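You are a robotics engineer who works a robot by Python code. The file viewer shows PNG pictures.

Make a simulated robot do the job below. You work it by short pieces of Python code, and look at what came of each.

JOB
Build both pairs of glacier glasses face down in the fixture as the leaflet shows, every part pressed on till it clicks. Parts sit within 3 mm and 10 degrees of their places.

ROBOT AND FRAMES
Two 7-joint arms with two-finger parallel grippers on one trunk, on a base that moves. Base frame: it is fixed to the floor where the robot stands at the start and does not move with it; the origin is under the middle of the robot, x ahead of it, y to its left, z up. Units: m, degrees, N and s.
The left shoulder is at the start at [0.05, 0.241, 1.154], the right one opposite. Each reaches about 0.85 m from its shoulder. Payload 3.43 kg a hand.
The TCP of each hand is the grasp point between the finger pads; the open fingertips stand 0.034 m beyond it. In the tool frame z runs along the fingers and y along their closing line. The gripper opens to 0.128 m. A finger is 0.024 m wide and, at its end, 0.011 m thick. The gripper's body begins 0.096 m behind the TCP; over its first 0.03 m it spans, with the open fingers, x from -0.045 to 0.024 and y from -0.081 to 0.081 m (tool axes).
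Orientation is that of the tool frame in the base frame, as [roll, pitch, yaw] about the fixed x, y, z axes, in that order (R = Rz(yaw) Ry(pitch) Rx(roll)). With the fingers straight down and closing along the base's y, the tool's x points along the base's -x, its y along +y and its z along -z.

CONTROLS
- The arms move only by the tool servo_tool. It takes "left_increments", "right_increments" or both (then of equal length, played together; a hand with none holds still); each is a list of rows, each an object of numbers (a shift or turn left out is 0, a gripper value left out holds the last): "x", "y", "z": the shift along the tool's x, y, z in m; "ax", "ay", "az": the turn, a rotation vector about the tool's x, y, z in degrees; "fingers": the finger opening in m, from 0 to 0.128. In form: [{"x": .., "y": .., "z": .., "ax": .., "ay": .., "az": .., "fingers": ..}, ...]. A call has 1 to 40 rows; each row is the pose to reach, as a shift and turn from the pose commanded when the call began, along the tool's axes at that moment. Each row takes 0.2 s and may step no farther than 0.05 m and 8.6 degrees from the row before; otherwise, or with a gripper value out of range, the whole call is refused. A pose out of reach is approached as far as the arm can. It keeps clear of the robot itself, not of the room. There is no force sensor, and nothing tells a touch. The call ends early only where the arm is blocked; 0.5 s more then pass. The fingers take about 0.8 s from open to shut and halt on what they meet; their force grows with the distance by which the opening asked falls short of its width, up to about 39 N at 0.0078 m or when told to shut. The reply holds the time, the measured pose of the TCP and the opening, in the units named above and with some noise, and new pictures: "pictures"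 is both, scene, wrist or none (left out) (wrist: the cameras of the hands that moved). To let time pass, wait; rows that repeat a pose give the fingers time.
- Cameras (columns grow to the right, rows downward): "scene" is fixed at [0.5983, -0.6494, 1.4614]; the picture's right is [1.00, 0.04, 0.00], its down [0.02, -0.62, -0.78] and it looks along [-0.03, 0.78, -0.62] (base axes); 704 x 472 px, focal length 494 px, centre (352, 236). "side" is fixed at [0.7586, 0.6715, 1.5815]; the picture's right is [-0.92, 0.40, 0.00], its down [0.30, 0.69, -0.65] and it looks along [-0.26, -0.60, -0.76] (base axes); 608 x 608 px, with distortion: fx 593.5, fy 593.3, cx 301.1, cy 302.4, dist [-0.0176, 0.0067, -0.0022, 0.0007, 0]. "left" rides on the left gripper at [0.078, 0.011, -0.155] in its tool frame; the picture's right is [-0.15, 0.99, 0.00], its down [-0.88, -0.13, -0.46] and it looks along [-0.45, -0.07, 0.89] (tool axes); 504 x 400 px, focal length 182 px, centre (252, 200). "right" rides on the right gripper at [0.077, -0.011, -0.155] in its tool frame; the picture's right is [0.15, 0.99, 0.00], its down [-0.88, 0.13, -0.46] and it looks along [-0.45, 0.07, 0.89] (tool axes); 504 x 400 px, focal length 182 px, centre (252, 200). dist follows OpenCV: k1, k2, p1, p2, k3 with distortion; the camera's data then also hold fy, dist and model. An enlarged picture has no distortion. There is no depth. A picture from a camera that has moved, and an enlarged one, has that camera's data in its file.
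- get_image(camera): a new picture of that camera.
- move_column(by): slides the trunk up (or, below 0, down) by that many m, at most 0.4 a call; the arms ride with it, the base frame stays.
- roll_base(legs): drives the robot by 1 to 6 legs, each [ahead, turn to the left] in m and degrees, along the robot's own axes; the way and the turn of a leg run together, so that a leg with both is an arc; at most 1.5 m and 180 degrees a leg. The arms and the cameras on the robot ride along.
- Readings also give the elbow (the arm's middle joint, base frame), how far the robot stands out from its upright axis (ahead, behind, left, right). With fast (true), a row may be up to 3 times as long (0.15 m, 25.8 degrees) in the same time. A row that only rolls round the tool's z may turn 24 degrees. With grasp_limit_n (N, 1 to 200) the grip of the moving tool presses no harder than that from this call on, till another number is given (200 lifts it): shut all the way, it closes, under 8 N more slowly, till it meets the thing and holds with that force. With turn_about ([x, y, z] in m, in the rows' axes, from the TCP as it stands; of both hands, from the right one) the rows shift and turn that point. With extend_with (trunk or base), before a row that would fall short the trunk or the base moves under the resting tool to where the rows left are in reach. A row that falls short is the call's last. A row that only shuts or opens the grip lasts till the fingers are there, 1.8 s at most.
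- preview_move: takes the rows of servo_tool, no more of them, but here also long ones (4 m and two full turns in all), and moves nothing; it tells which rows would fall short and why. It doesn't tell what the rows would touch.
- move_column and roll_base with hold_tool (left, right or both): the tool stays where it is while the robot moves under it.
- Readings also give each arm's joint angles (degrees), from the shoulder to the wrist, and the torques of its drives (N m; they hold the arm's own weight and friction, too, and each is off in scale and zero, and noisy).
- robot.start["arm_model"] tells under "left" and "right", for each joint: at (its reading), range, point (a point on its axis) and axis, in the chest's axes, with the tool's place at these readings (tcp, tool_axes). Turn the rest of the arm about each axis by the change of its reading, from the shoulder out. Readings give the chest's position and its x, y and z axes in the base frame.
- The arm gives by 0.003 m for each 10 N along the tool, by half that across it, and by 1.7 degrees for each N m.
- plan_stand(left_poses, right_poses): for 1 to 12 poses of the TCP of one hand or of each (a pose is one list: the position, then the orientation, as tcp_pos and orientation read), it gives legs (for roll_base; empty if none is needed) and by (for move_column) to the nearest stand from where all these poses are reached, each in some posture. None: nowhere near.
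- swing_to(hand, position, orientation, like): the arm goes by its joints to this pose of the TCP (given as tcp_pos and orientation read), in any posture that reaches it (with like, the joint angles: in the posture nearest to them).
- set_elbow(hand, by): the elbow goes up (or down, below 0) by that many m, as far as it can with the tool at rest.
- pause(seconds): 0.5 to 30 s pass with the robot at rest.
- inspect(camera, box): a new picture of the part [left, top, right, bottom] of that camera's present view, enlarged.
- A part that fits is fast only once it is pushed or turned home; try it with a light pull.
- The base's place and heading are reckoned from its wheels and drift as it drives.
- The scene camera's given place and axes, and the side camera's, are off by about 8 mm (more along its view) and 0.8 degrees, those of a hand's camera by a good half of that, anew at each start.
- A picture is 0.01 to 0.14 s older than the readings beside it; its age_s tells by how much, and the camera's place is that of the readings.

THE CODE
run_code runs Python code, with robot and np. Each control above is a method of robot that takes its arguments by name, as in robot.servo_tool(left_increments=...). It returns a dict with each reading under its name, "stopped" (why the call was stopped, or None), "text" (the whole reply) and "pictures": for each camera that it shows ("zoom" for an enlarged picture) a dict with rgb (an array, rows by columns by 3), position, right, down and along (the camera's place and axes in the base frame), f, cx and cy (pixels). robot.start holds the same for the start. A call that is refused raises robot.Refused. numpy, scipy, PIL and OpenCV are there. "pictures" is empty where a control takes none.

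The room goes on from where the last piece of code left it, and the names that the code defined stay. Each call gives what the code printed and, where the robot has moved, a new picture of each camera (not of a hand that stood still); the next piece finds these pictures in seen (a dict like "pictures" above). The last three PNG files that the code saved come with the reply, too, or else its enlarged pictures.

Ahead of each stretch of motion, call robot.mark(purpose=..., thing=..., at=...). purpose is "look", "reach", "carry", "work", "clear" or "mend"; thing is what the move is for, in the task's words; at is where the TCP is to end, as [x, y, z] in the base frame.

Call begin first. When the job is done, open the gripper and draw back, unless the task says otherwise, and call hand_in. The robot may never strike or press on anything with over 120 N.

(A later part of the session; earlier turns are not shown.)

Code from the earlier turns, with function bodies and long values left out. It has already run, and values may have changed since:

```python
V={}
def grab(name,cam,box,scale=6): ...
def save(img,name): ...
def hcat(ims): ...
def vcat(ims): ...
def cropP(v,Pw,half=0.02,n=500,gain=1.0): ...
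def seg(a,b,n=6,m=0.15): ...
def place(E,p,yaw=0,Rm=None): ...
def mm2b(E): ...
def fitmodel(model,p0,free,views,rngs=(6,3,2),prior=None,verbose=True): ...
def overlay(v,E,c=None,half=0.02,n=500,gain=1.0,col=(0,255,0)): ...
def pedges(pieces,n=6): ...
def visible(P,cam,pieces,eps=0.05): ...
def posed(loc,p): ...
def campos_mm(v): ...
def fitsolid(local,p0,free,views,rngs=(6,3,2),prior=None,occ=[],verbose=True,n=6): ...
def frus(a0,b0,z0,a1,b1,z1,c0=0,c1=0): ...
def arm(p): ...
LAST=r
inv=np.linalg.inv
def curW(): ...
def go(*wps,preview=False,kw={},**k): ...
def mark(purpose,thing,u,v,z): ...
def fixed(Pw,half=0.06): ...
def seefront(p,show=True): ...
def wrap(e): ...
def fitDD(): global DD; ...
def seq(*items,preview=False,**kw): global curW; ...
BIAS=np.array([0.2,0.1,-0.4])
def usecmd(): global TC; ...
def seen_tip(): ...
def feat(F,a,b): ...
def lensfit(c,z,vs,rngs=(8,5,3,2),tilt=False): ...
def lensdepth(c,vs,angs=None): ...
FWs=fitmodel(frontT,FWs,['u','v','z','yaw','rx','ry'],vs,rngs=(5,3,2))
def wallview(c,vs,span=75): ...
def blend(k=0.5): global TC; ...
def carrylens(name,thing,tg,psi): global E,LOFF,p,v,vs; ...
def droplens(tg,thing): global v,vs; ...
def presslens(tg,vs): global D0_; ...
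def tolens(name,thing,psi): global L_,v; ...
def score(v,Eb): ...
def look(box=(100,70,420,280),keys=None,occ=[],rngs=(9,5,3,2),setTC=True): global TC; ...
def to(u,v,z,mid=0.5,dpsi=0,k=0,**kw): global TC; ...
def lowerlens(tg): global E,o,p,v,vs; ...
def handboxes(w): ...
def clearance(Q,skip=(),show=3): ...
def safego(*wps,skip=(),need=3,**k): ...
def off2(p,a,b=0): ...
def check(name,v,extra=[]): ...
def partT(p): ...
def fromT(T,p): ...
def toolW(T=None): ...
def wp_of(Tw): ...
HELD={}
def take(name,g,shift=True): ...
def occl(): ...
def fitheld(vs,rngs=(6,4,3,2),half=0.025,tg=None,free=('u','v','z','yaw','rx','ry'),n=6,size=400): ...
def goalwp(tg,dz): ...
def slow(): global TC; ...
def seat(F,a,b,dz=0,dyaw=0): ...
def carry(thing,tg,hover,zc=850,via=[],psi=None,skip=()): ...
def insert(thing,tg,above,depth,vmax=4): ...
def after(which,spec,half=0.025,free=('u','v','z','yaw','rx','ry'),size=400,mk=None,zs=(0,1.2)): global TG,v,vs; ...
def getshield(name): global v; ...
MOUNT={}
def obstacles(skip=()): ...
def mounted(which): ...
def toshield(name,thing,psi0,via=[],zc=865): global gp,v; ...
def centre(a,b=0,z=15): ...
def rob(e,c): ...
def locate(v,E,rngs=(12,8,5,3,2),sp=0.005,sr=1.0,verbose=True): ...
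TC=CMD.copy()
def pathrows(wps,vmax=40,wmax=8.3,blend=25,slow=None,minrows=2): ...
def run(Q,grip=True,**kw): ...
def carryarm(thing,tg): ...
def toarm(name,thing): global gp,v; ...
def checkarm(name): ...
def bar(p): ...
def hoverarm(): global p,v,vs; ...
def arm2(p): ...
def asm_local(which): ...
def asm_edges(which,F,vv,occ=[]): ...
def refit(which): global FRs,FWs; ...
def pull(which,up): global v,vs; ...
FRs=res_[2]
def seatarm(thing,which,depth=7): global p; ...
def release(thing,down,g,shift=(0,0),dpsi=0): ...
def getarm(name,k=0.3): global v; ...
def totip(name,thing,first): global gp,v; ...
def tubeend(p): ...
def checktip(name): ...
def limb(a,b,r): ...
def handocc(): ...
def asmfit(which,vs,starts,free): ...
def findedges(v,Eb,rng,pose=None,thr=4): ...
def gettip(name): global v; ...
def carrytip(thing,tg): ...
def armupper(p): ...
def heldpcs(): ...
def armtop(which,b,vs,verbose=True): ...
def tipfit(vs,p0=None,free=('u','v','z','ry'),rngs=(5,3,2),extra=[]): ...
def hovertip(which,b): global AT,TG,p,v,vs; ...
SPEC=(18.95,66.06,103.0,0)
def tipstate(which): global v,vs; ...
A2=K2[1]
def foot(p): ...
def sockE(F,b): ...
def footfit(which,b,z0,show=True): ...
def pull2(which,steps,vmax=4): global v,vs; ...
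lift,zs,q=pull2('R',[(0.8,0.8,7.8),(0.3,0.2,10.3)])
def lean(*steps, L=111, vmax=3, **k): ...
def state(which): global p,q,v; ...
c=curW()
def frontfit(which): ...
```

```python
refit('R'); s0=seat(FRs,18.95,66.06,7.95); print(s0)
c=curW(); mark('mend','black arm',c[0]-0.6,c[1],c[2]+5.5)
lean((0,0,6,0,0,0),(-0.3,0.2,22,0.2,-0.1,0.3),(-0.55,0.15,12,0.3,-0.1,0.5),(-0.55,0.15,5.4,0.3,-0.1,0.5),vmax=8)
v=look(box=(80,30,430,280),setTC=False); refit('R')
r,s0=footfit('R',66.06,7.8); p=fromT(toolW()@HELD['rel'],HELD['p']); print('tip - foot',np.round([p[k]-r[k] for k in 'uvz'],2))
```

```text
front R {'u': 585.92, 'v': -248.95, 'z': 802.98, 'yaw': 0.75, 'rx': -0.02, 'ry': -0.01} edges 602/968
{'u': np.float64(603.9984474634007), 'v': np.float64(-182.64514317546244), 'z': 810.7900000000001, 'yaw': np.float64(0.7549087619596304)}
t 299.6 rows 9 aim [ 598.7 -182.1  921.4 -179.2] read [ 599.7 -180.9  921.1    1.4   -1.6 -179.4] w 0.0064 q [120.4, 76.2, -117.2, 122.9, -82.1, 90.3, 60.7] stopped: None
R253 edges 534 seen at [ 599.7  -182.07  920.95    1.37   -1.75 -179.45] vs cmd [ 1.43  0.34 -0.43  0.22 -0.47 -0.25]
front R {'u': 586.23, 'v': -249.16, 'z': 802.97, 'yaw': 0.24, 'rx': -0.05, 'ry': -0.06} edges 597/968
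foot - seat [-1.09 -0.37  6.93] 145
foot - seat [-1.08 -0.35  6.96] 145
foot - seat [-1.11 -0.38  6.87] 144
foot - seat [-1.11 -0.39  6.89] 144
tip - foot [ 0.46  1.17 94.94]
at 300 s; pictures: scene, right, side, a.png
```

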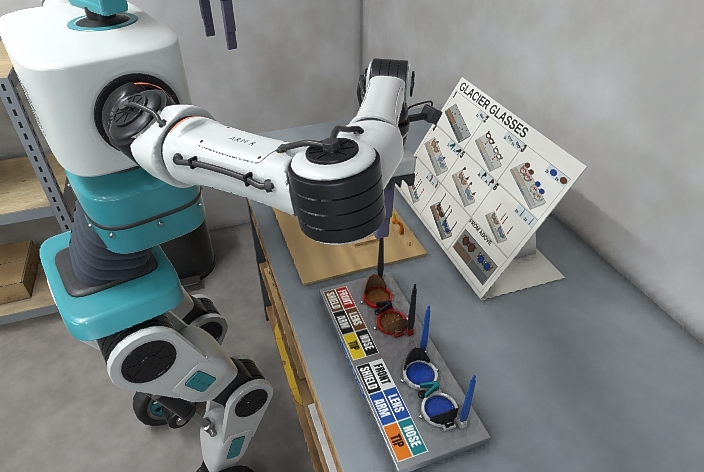

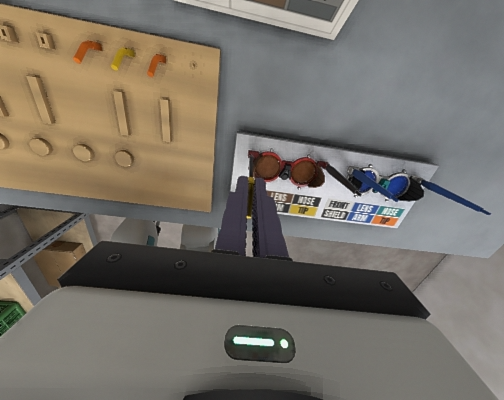

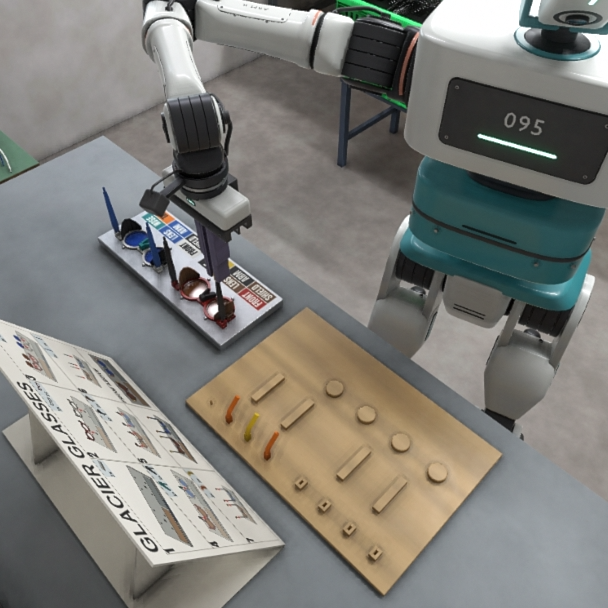

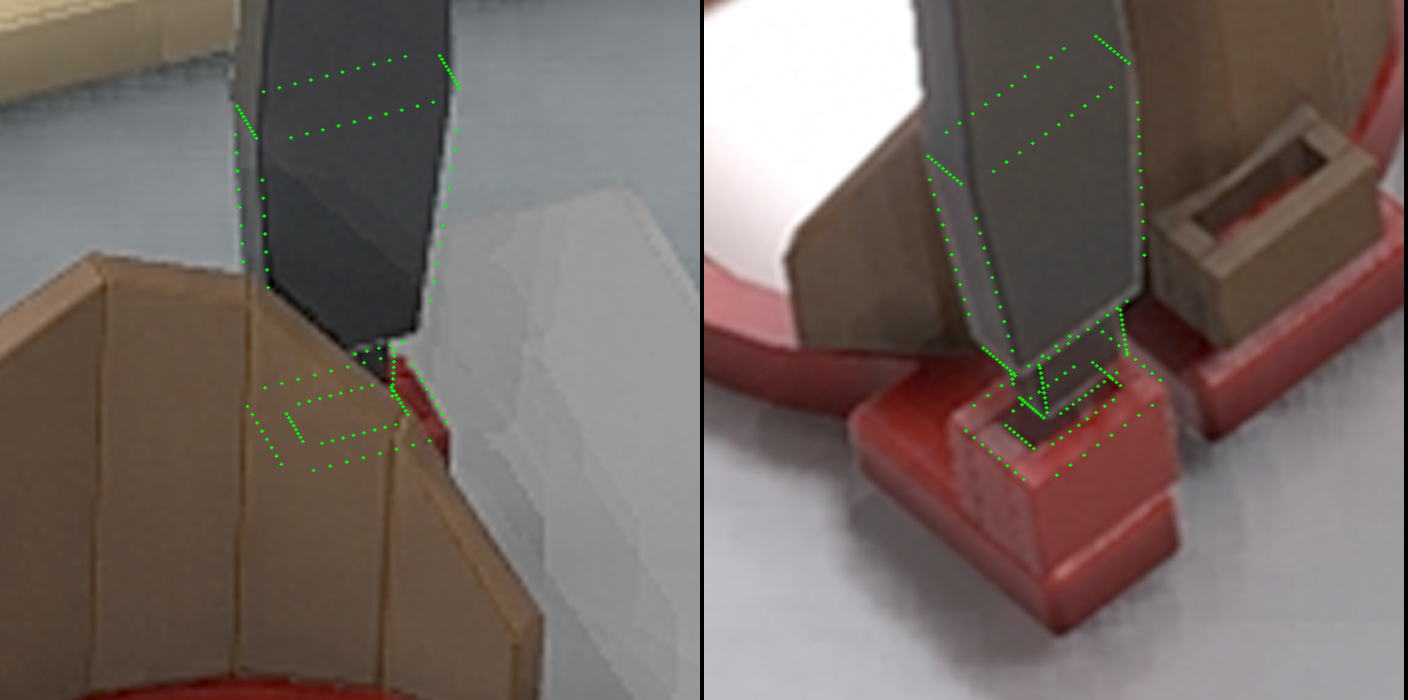

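```python
c=curW(); mark('mend','black arm',c[0]+1,c[1]+0.3,c[2]-7)
lean((1.0,0.3,-0.2,0,0,-0.3),(1.0,0.3,-5.8,0.1,-0.1,-0.6),vmax=1.5)
state('R')
```

```text
t 301.3 rows 8 aim [ 599.5 -182.   915.6 -179.8] read [ 599.6 -183.   915.1    0.8   -1.5 -179.9] w 0.0064 q [119.7, 77.0, -117.4, 123.2, -82.9, 89.3, 60.8] stopped: None
R256 edges 604 seen at [ 599.58 -183.02  915.34    0.86   -1.54 -179.97] vs cmd [ 0.51 -0.72 -0.24 -0.19 -0.36 -0.17]
front {'u': 586.13, 'v': -249.23, 'z': 802.97, 'yaw': 0.41, 'rx': -0.07, 'ry': -0.06} 597 968
socket [ 604.6  -183.02  810.85] tip - its place on the front [-0.31 -0.23  1.17] arm tilt rx 0.07 ry -0.24 hand rx -0.86 ry 0.36 yaw 0.05
at 301 s; pictures: scene, right, side, a.png
```

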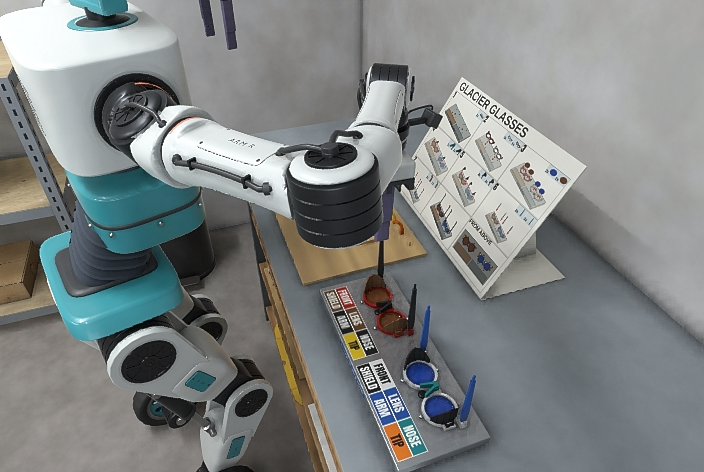

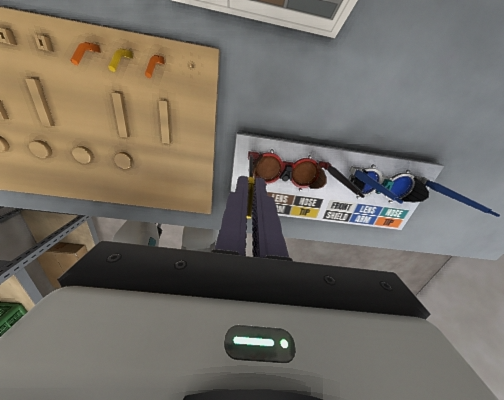

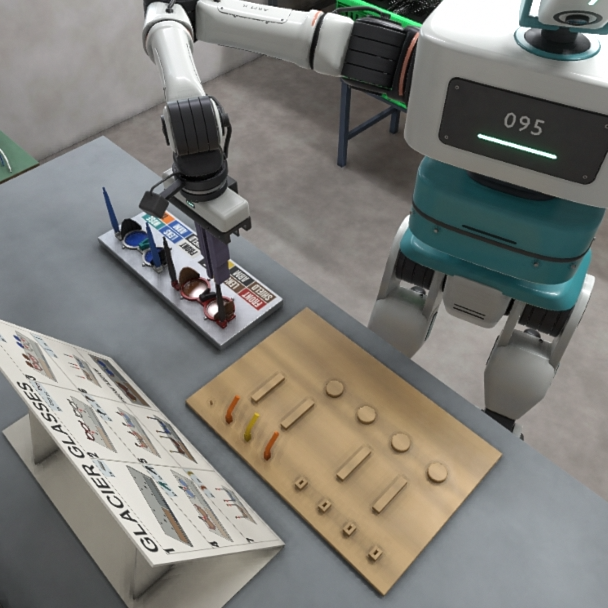

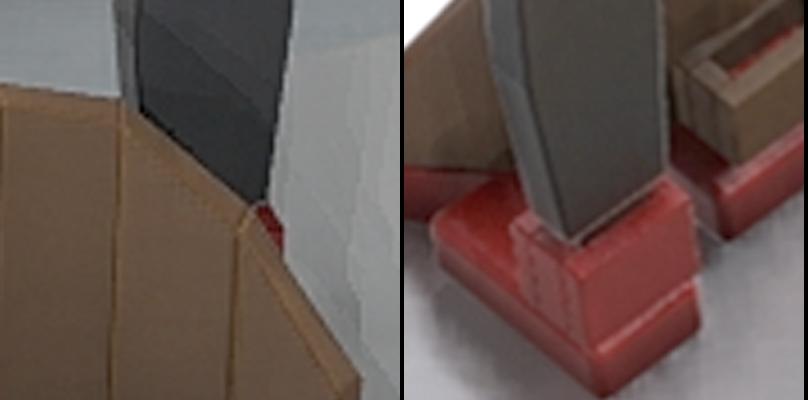

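```python
c=curW(); mark('work','black arm',c[0],c[1],c[2]-1.5)
lean((-0.8,-0.8,-12.9,0,0),vmax=4)
state('R')
```

```text
t 302.9 rows 7 aim [ 598.7 -182.8  902.7 -179.8] read [ 600.7 -181.6  913.7    0.6   -0.6 -179.8] w 0.0064 q [119.1, 77.2, -117.2, 123.5, -83.9, 88.5, 60.9] stopped: None
R259 edges 511 seen at [ 600.74 -181.2   913.34    0.71   -0.71 -179.91] vs cmd [ 2.47  1.9  10.66 -0.34  0.47 -0.11]
front {'u': 585.46, 'v': -249.32, 'z': 804.29, 'yaw': 0.43, 'rx': -1.36, 'ry': 0.59} 581 968
socket [ 603.98 -182.95  810.48] tip - its place on the front [ 0.53 -0.6  -0.35] arm tilt rx -1.00 ry 0.90 hand rx -0.71 ry -0.47 yaw 0.11
at 303 s; pictures: scene, side, a.png
```

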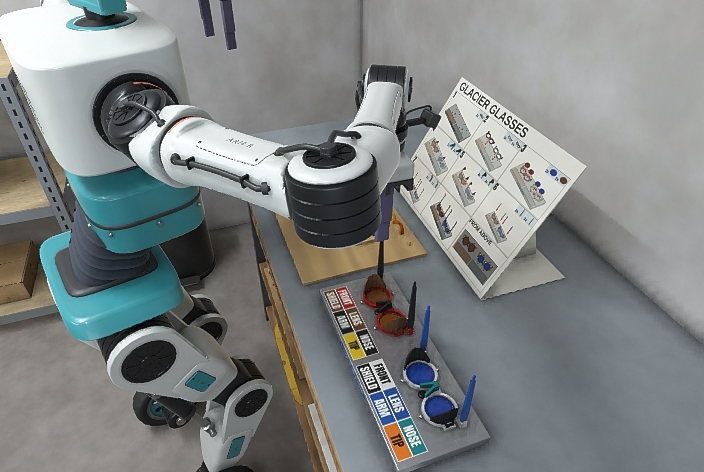

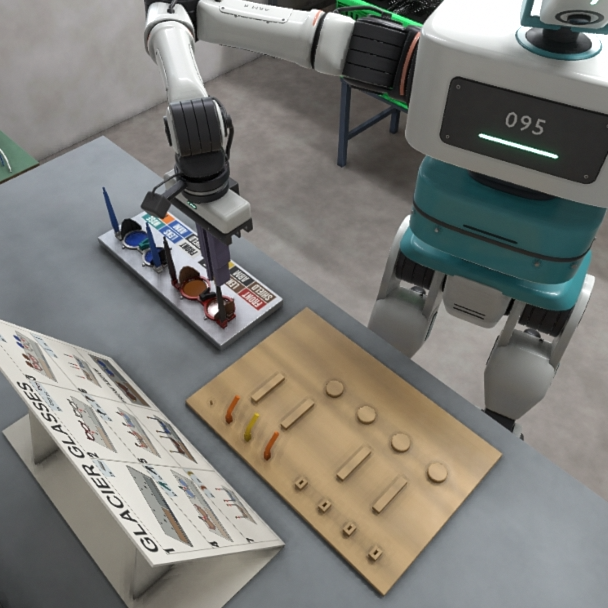

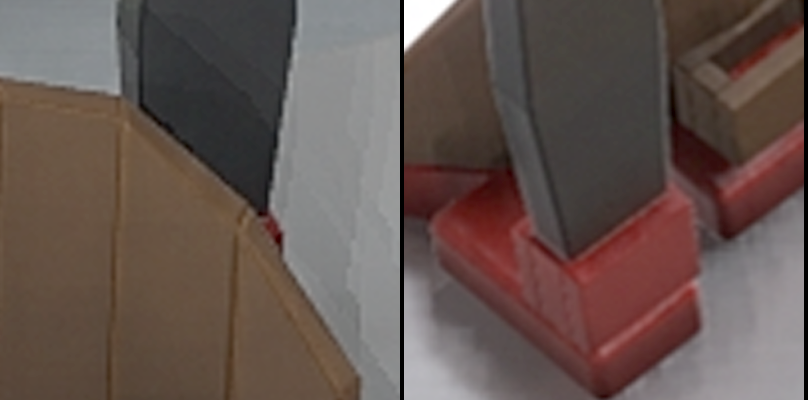

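```python
c=curW(); mark('work','black arm',c[0]+0.3,c[1]+0.7,c[2]+13.4)
lean((0.3,0.9,11.2,0,0),(0.2,0.6,13.4,0,0),vmax=4)
state('R')
```

```text
t 304.5 rows 7 aim [ 598.9 -182.2  916.1 -179.8] read [ 598.3 -182.6  916.     1.    -1.4 -180. ] w 0.0064 q [119.1, 77.0, -116.7, 123.3, -83.0, 89.5, 61.0] stopped: None
R262 edges 495 seen at [ 599.11 -182.47  915.22    0.92   -1.58 -179.96] vs cmd [ 0.64  0.03 -0.85 -0.13 -0.4  -0.16]
front {'u': 585.23, 'v': -249.08, 'z': 802.96, 'yaw': 0.63, 'rx': -0.05, 'ry': -0.03} 591 968
socket [ 603.45 -182.81  810.86] tip - its place on the front [0.3  0.13 1.05] arm tilt rx -0.13 ry 0.16 hand rx -0.92 ry 0.40 yaw 0.06
at 305 s; pictures: scene, side, a.png
```

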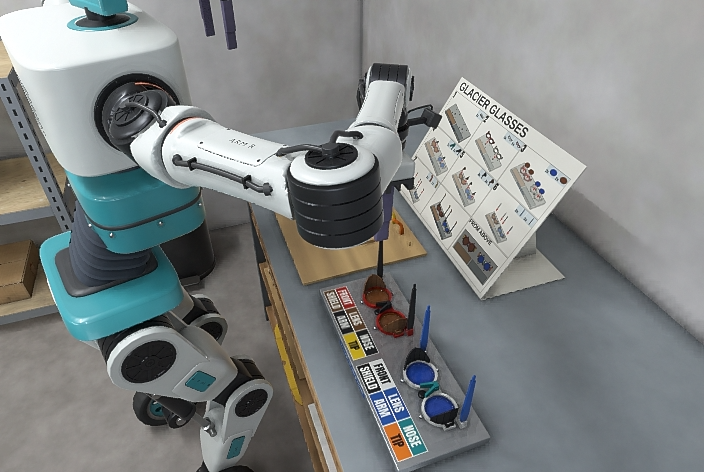

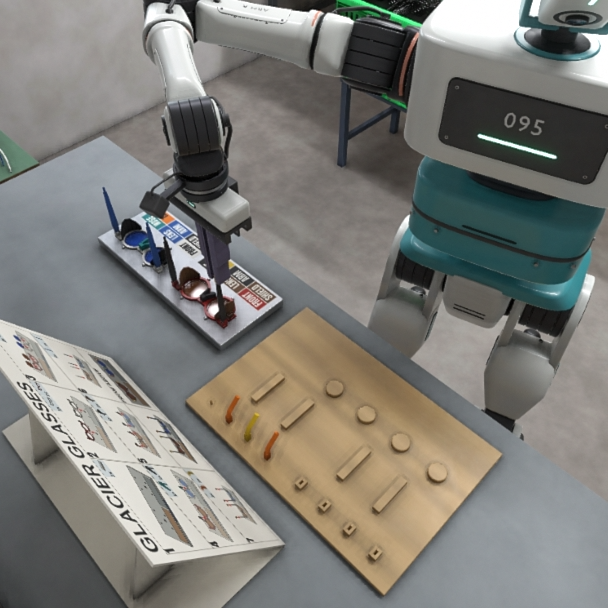

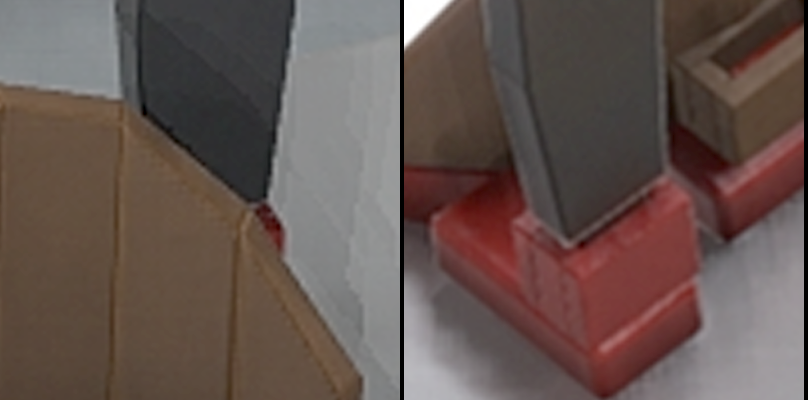

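```python
print([k for k in V if 'img' in V[k]])
refit('R'); refit('W')
ims=[]
for F,b in((FRs,66.06),(FRs,-66.06),(FWs,66.06),(FWs,-66.06)):
    s=seat(F,18.95,b,7.95); vs2=fixed((s['u'],s['v'],812),0.02)
    ims.append(vcat([cropP(vv,np.array([s['u'],s['v'],808])/1000,0.014,390,1.6)[0] for vv in vs2]))
save(hcat(ims),'a.png')
```

```text
['R0', 'L0', 'S0', 'D0', 'R0f', 'L0f', 'R1', 'S1', 'D1', 'R3', 'S4', 'D4', 'R5', 'S237', 'D237', 'R238', 'S239', 'D239', 'R240', 'S241', 'D241', 'S242', 'D242', 'R243', 'S244', 'D244', 'S245', 'D245', 'R246', 'S247', 'D247', 'S248', 'D248', 'R249', 'S250', 'D250', 'S251', 'D251', 'S252', 'D252', 'R253', 'S254', 'D254', 'S255', 'D255', 'R256', 'S257', 'D257', 'S258', 'D258', 'R259', 'S260', 'D260', 'S261', 'D261', 'R262', 'S263', 'D263', 'S264', 'D264']
front R {'u': 585.24, 'v': -249.08, 'z': 802.96, 'yaw': 0.65, 'rx': -0.04, 'ry': -0.03} edges 607/968
front W {'u': 585.62, 'v': -430.03, 'z': 802.96, 'yaw': -0.15, 'rx': -0.1, 'ry': 0.06} edges 552/917
at 305 s; pictures: a.png
```

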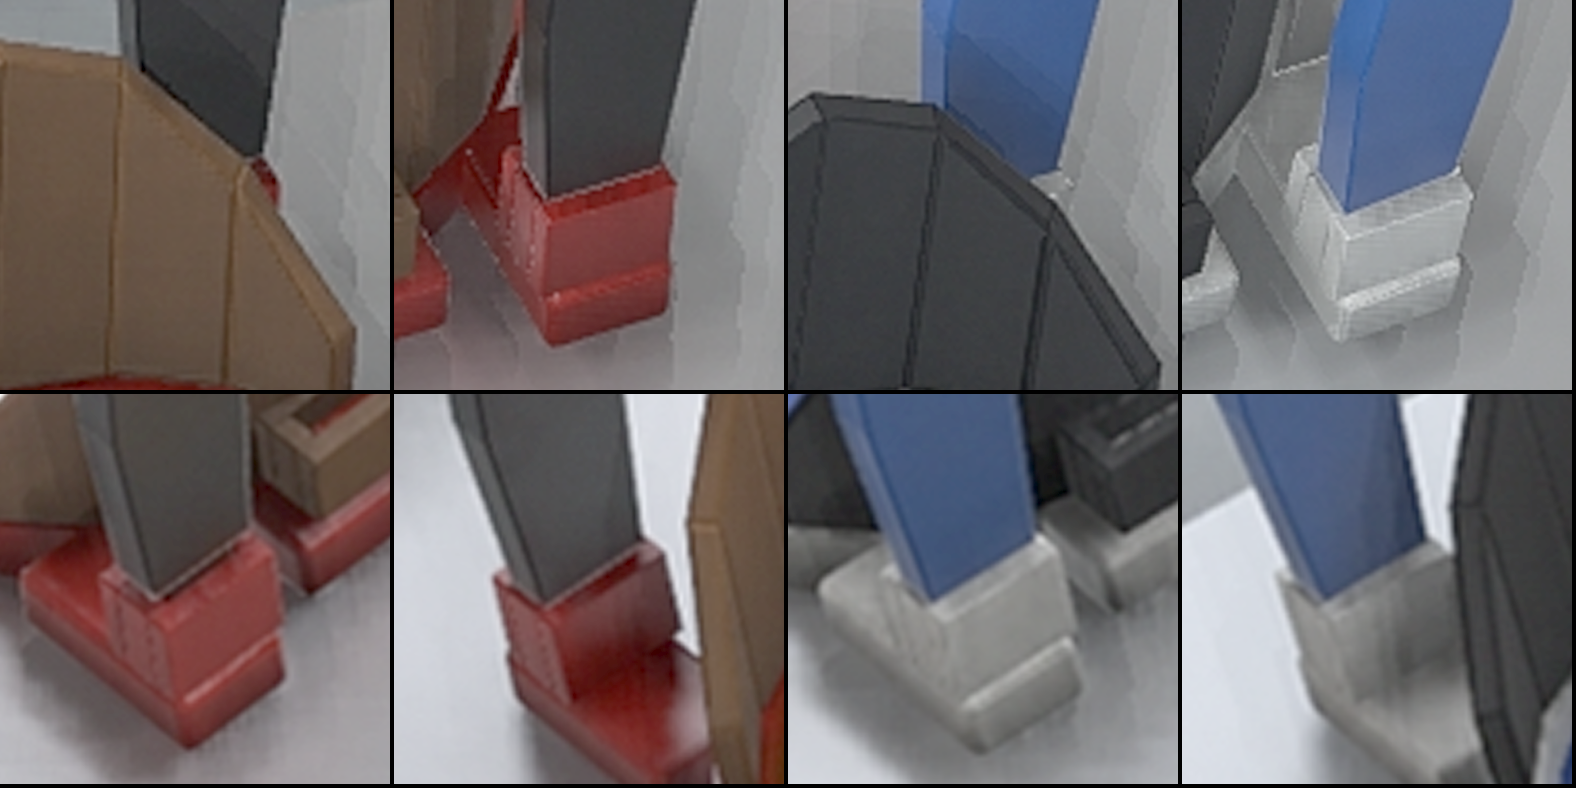

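View /workdir/runs/start0/leafrect.png

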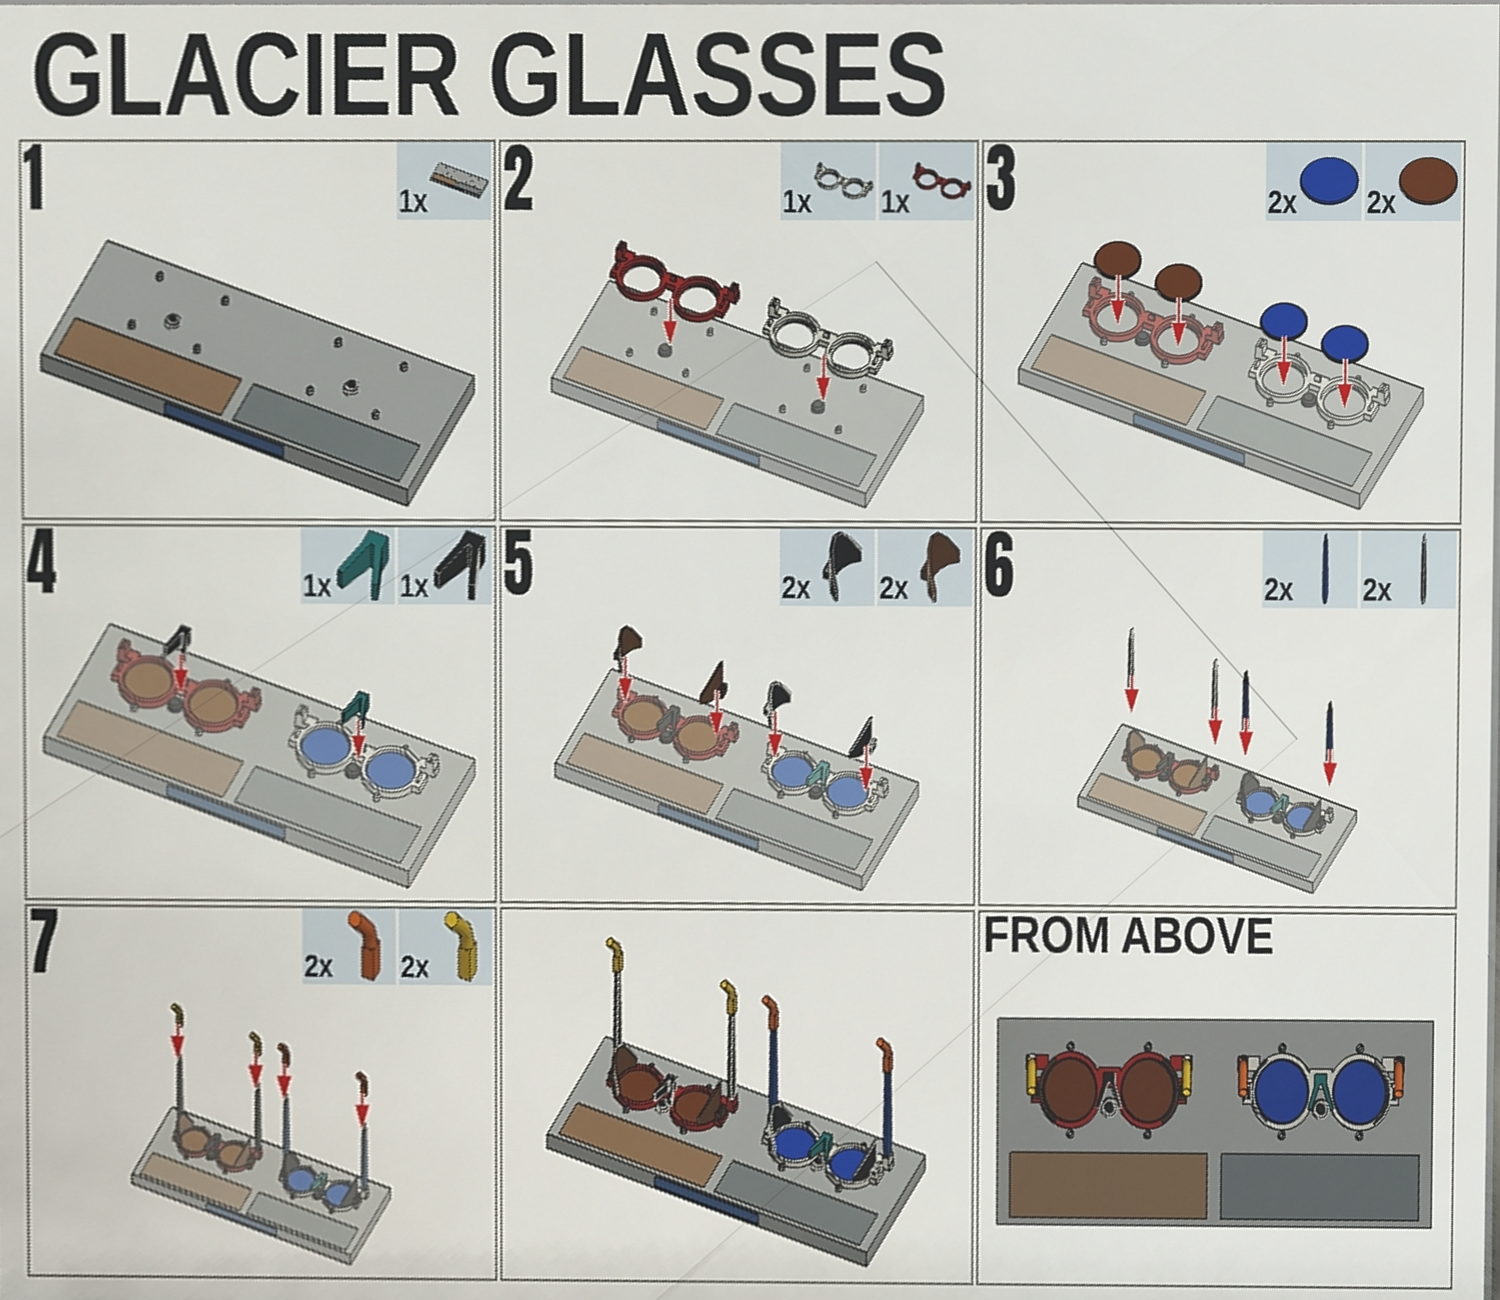

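```python
print(MOUNT['SH3'][1])
grab('Lx','left',(130,130,390,330),scale=4); grab('Rx','right',(200,150,310,280),scale=6)
s_=robot.inspect(camera='scene',box=[170,0,270,67])['pictures']['zoom']['rgb']
save(hcat([V['Lx']['img'],V['Rx']['img']]),'a.png'); save(s_,'b.png')
grab('Dx','side',(175,205,255,305),scale=6); save(V['Dx']['img'],'f1.png')
```

```text
{'u': np.float64(505.8230001692133), 'v': np.float64(220.15360352375927), 'z': np.float64(786.7080994247239), 'yaw': np.float64(15.054443064799925), 'dt': np.float64(19.911777460144013), 'ri': np.float64(24.319781241442087), 'ro': np.float64(26.655439672390575), 'h0': np.float64(32.1046799473475), 'h1': np.float64(28.918867146492527), 'h2': np.float64(20.061943138755865), 'h3': np.float64(8.09116612620411), 'b0': 25.5, 's0': np.float64(27.563016068016864), 's1': np.float64(30.142614070817395), 'b1': np.float64(31.87916888011203), 'bw': np.float64(6.15903129843367), 'w': np.float64(4.337808963230482), 'bh': np.float64(6.849977263533131)}
at 305 s; pictures: a.png, b.png, f1.png
```

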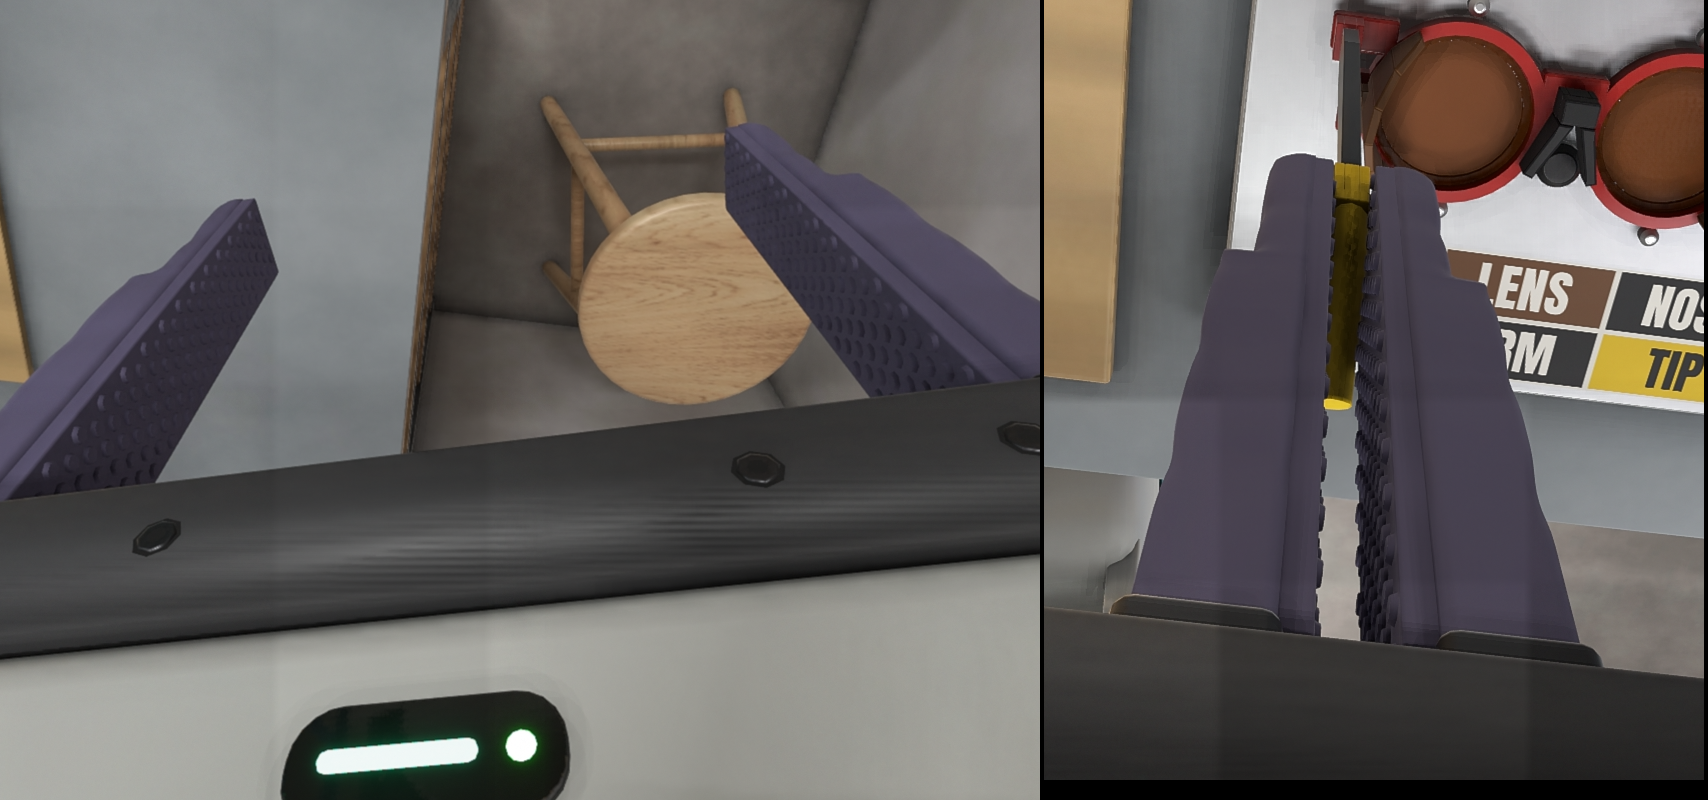

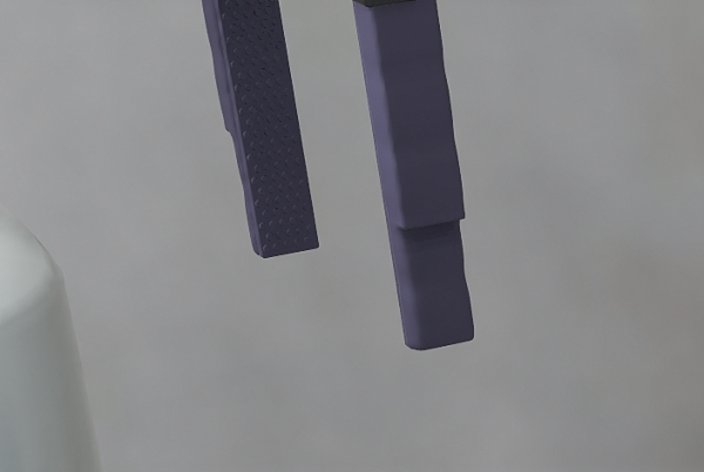

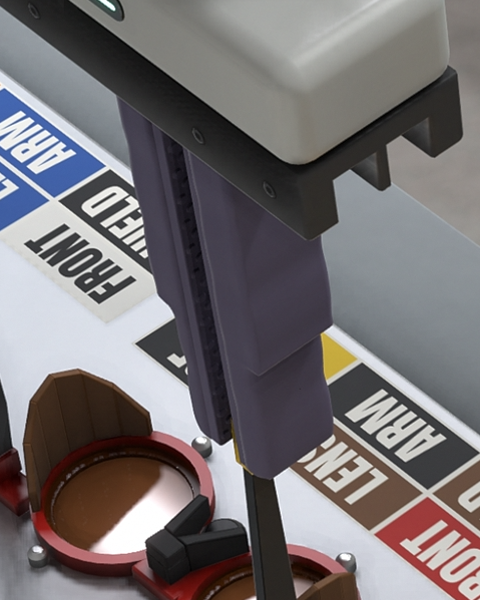

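```python
s0=seat(FRs,18.95,66.06,7.95); gu=s0['u']+8.4; gv=s0['v']
c=curW(); mark('mend','black arm',gu,gv,840)
# is the tilted pose in reach?
usecmd(); TCsave=TC.copy()
print(BIAS)
go(dict(u=gu,v=gv,z=840,psi=-179.5,ru=0,rv=-8,g=18),vmax=14,preview=True)
```

```text
[ 0.2  0.1 -0.4]
9 every row is in reach
at 305 s; pictures: scene, side
```

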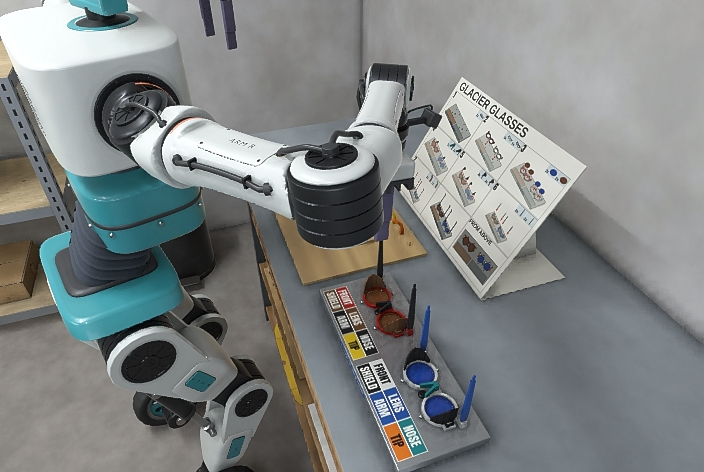

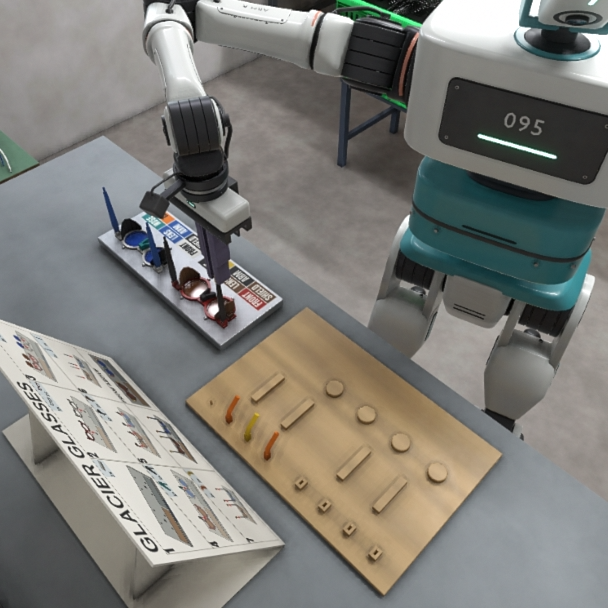

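```python
seq(([(0,0,-2.0)],dict(vmax=3)),18,([dict(u=gu,v=gv,z=872,psi=-179.5,ru=0,rv=-6.5),dict(u=gu,v=gv,z=840,psi=-179.5,ru=0,rv=-8)],dict(vmax=12,blend=12)))
v=look(box=(80,30,430,280)); refit('R'); s0=seat(FRs,18.95,66.06,7.95)
def armtip(p): 
    return arm(A2)+[frus(7.5,6.8,95.05,7.5,6.8,111.66)]
vs=fixed((s0['u'],s0['v'],870),0.075)+[v]
def fitarm(vs,p0,free=('rx','ry'),extra=[]):
    F=FWs if abs(p0['v']+430)<90 else FRs; T=partT(dict(F,z=802.84,rx=0,ry=0)); occ=[h@T[:3,:3].T+T[:3,3] for h in asm_local('W' if F is FWs else 'R')]+handocc()+occl(); out=[]
    for rx in(-1,0,1):
        for ry in(-1,0,1):
            r=fitsolid(armtip,dict(p0,rx=rx,ry=ry),list(free),vs,rngs=(6,4,2),occ=occ,n=12,verbose=False,prior=dict(u=.5,v=.5,z=.5,rx=2,ry=2))
            pcs=posed(armtip(r),r); E_=pedges(pcs,12); out.append((sum(score(vv,mm2b(E_[visible(E_[:,:3],campos_mm(vv),pcs+occ)])) for vv in vs),r))
    out.sort(key=lambda x:-x[0])
    for sc,r in out[:3]: print({k:round(float(r[k]),2) for k in('u','v','z','rx','ry')},sc)
    r=out[0][1]; pcs=posed(armtip(r),r); E_=pedges(pcs,12)
    save(hcat([overlay(vv,E_[visible(E_[:,:3],campos_mm(vv),pcs+occ)],(r['u'],r['v'],875),0.06,560,1.4) for vv in vs]),'a.png'); return r
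r=fitarm(vs,dict(s0,rx=0,ry=0))
```

```text
t 307.8 rows 14 aim [ 611.8 -182.8  840.  -179.5] read [ 611.2 -182.8  841.8   -0.1   -8.3 -179.3] w 0.0179 q [109.3, 70.9, -122.6, 112.3, -82.5, 79.2, 53.7] stopped: None
R271 edges 440 seen at [ 611.64 -182.53  840.78   -0.1    -8.41 -179.3 ] vs cmd [ 0.    0.38  0.38 -0.1  -0.41  0.2 ]
front R {'u': 585.35, 'v': -249.15, 'z': 802.98, 'yaw': 0.32, 'rx': -0.1, 'ry': -0.01} edges 457/701
{'u': 603.93, 'v': -182.99, 'z': 810.79, 'rx': 2.48, 'ry': -2.15} 51
{'u': 603.93, 'v': -182.99, 'z': 810.79, 'rx': 2.93, 'ry': -2.36} 51
{'u': 603.93, 'v': -182.99, 'z': 810.79, 'rx': 2.7, 'ry': -2.27} 51
at 308 s; pictures: scene, right, side, a.png
```

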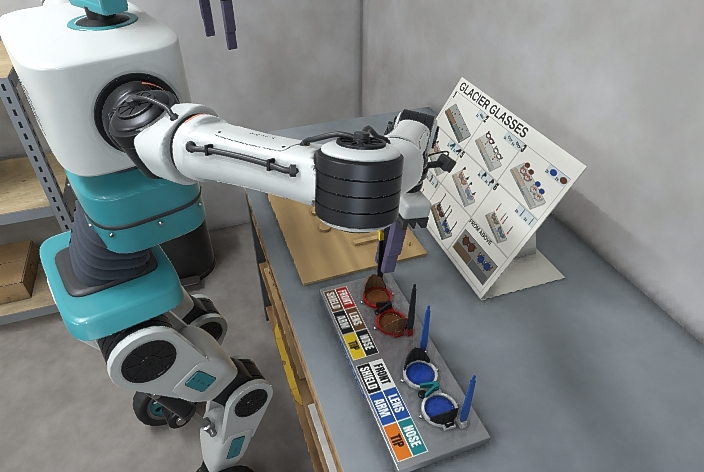

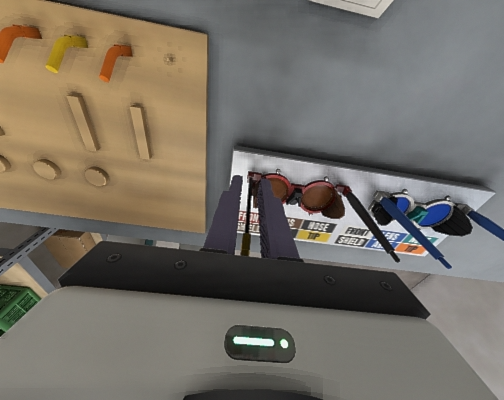

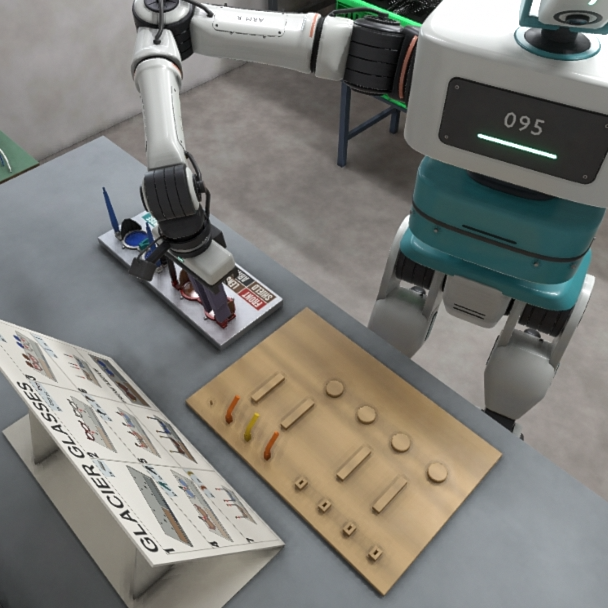

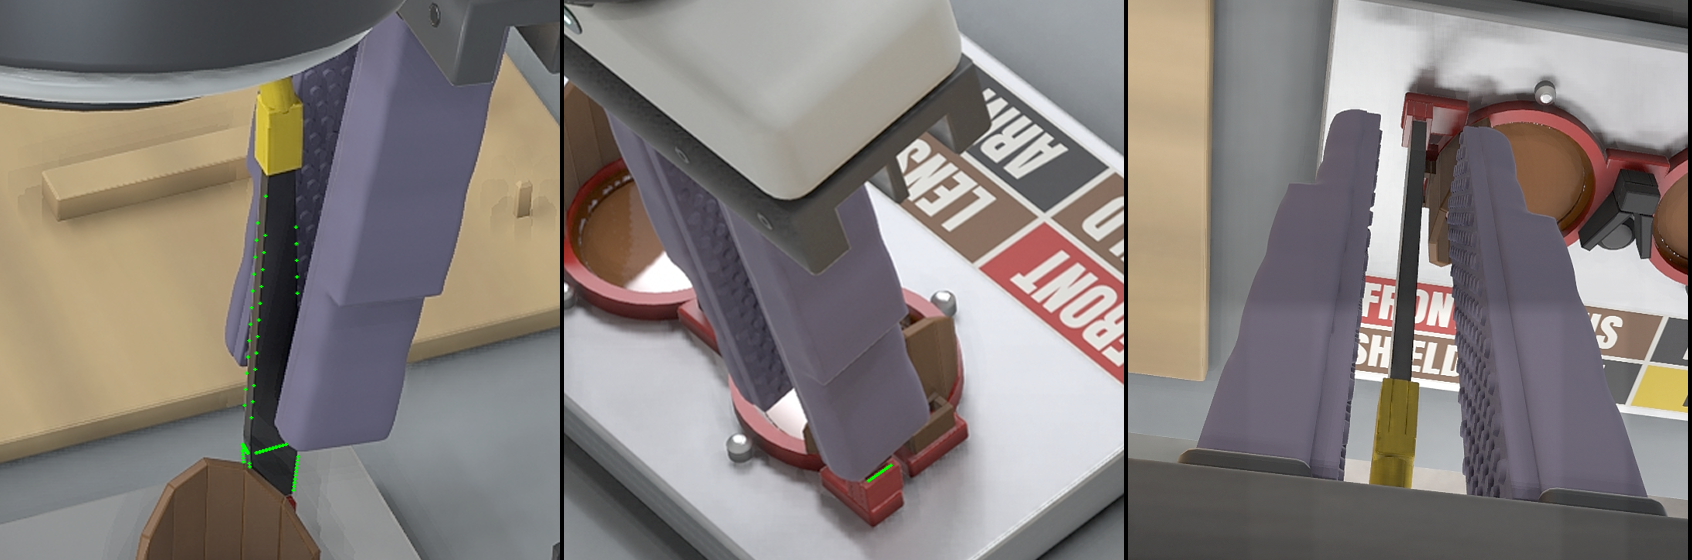

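```python
def fitarm2(vs,p0,free=('rx','ry'),zmin=835,half=0.06):
    def E_(p): e=pedges(posed(armtip(p),p),12); return e
    vis={vv:visible(E_(p0)[:,:3],campos_mm(vv),posed(armtip(p0),p0))&(E_(p0)[:,2]>(zmin if vv[0]=='S' else 812))&(E_(p0)[:,2]<p0['z']+110) for vv in vs}
    model=lambda p,vv:E_(p)[vis[vv]]; out=[]
    for rx in(-0.5,0,0.5):
        for ry in(-0.5,0,0.5):
            r=fitmodel(model,dict(p0,rx=rx,ry=ry),list(free),vs,rngs=(5,3,2),verbose=False,prior=dict(u=.5,v=.5,z=.5,rx=2,ry=2)); out.append((sum(score(vv,mm2b(model(r,vv))) for vv in vs),r))
    out.sort(key=lambda x:-x[0])
    for sc,r in out[:3]: print({k:round(float(r[k]),2) for k in('u','v','z','rx','ry')},sc)
    r=out[0][1]; Tw=toolW(); w=LAST['right_gripper_width']*1000
    Ef=place(np.vstack([seg((-12,s*w/2,-90),(-12,s*w/2,34),30) for s in(1,-1)]),Tw[:3,3],Rm=Tw[:3,:3])
    save(hcat([overlay(vv,np.vstack([model(r,vv),Ef]),(r['u'],r['v'],875),half,700,1.4) for vv in vs]),'a.png')
    cn=(inv(Tw)@partT(r)@np.array([[3.75,0,95.05,1],[-5.6,0,25,1],[0,0,25,1]]).T).T[:,:3]; print('block corner, blade edge, blade centre in tool',np.round(cn,2))
    return r
r=fitarm2([vs[0],v],dict(s0,rx=0,ry=0))
```

```text
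{'u': 603.93, 'v': -182.99, 'z': 810.79, 'rx': -0.36, 'ry': -0.97} 151
{'u': 603.93, 'v': -182.99, 'z': 810.79, 'rx': -0.36, 'ry': -0.97} 151
{'u': 603.93, 'v': -182.99, 'z': 810.79, 'rx': -0.36, 'ry': -0.96} 149
block corner, blade edge, blade centre in tool [[-15.03  -0.33 -29.6 ]
 [-12.84   0.18  41.04]
 [ -7.32   0.21  40.13]]
at 308 s; pictures: a.png
```

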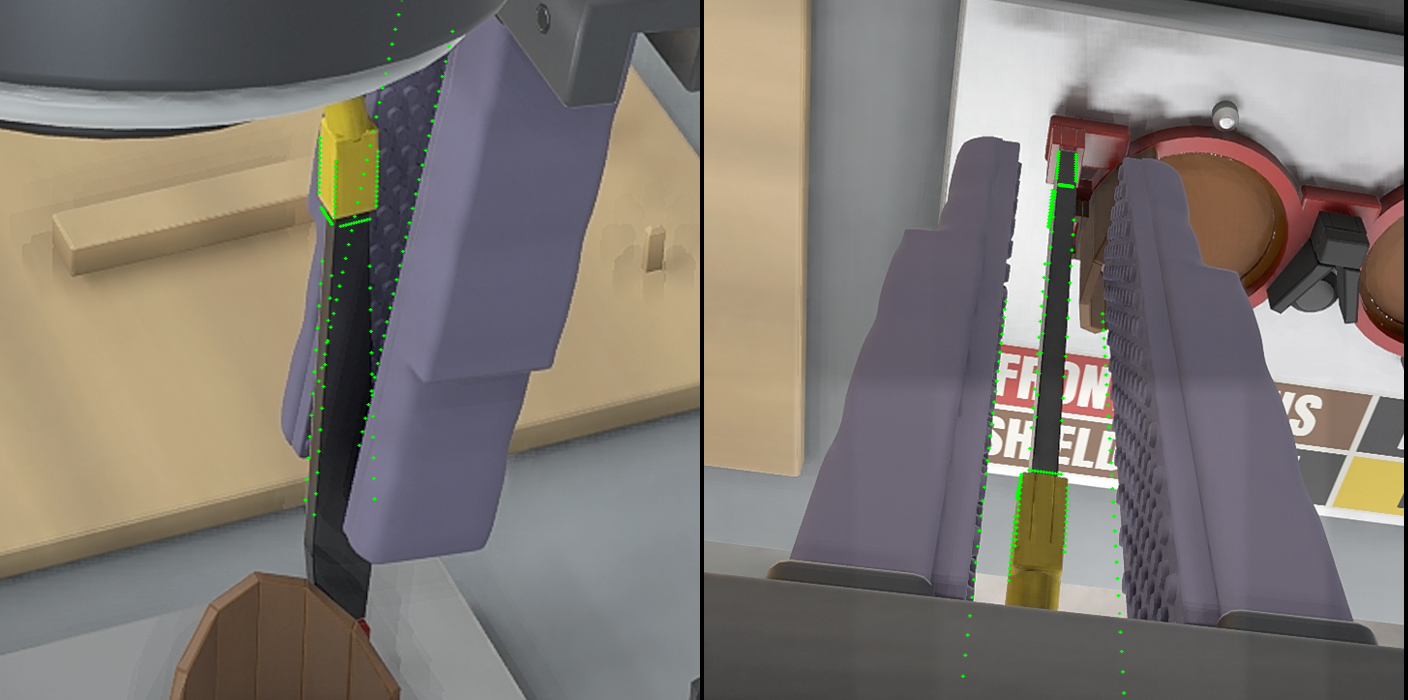

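```python
r=fitarm2([vs[0],v],dict(s0,rx=0,ry=-0.9,z=s0['z']+1),free=('z','rx','ry'))
vs2=fixed((s0['u'],s0['v'],812),0.02); vt=fixed((s0['u']-1,s0['v'],910),0.02)[0]
grab('Rx','right',(235,160,275,200),scale=6)
save(hcat([cropP(vv,np.array([s0['u'],s0['v'],812])/1000,0.014,400,1.5)[0] for vv in vs2+[v]]+[cropP(vt,np.array([s0['u']-1,s0['v'],910])/1000,0.014,400,1.5)[0]]),'b.png')
```

```text
{'u': 603.93, 'v': -182.99, 'z': 812.56, 'rx': -0.38, 'ry': -1.0} 175
{'u': 603.93, 'v': -182.99, 'z': 811.38, 'rx': -0.37, 'ry': -0.91} 163
{'u': 603.93, 'v': -182.99, 'z': 811.39, 'rx': -0.37, 'ry': -0.91} 162
block corner, blade edge, blade centre in tool [[-15.35  -0.36 -31.33]
 [-13.12   0.17  39.3 ]
 [ -7.59   0.2   38.38]]
at 308 s; pictures: a.png, b.png
```

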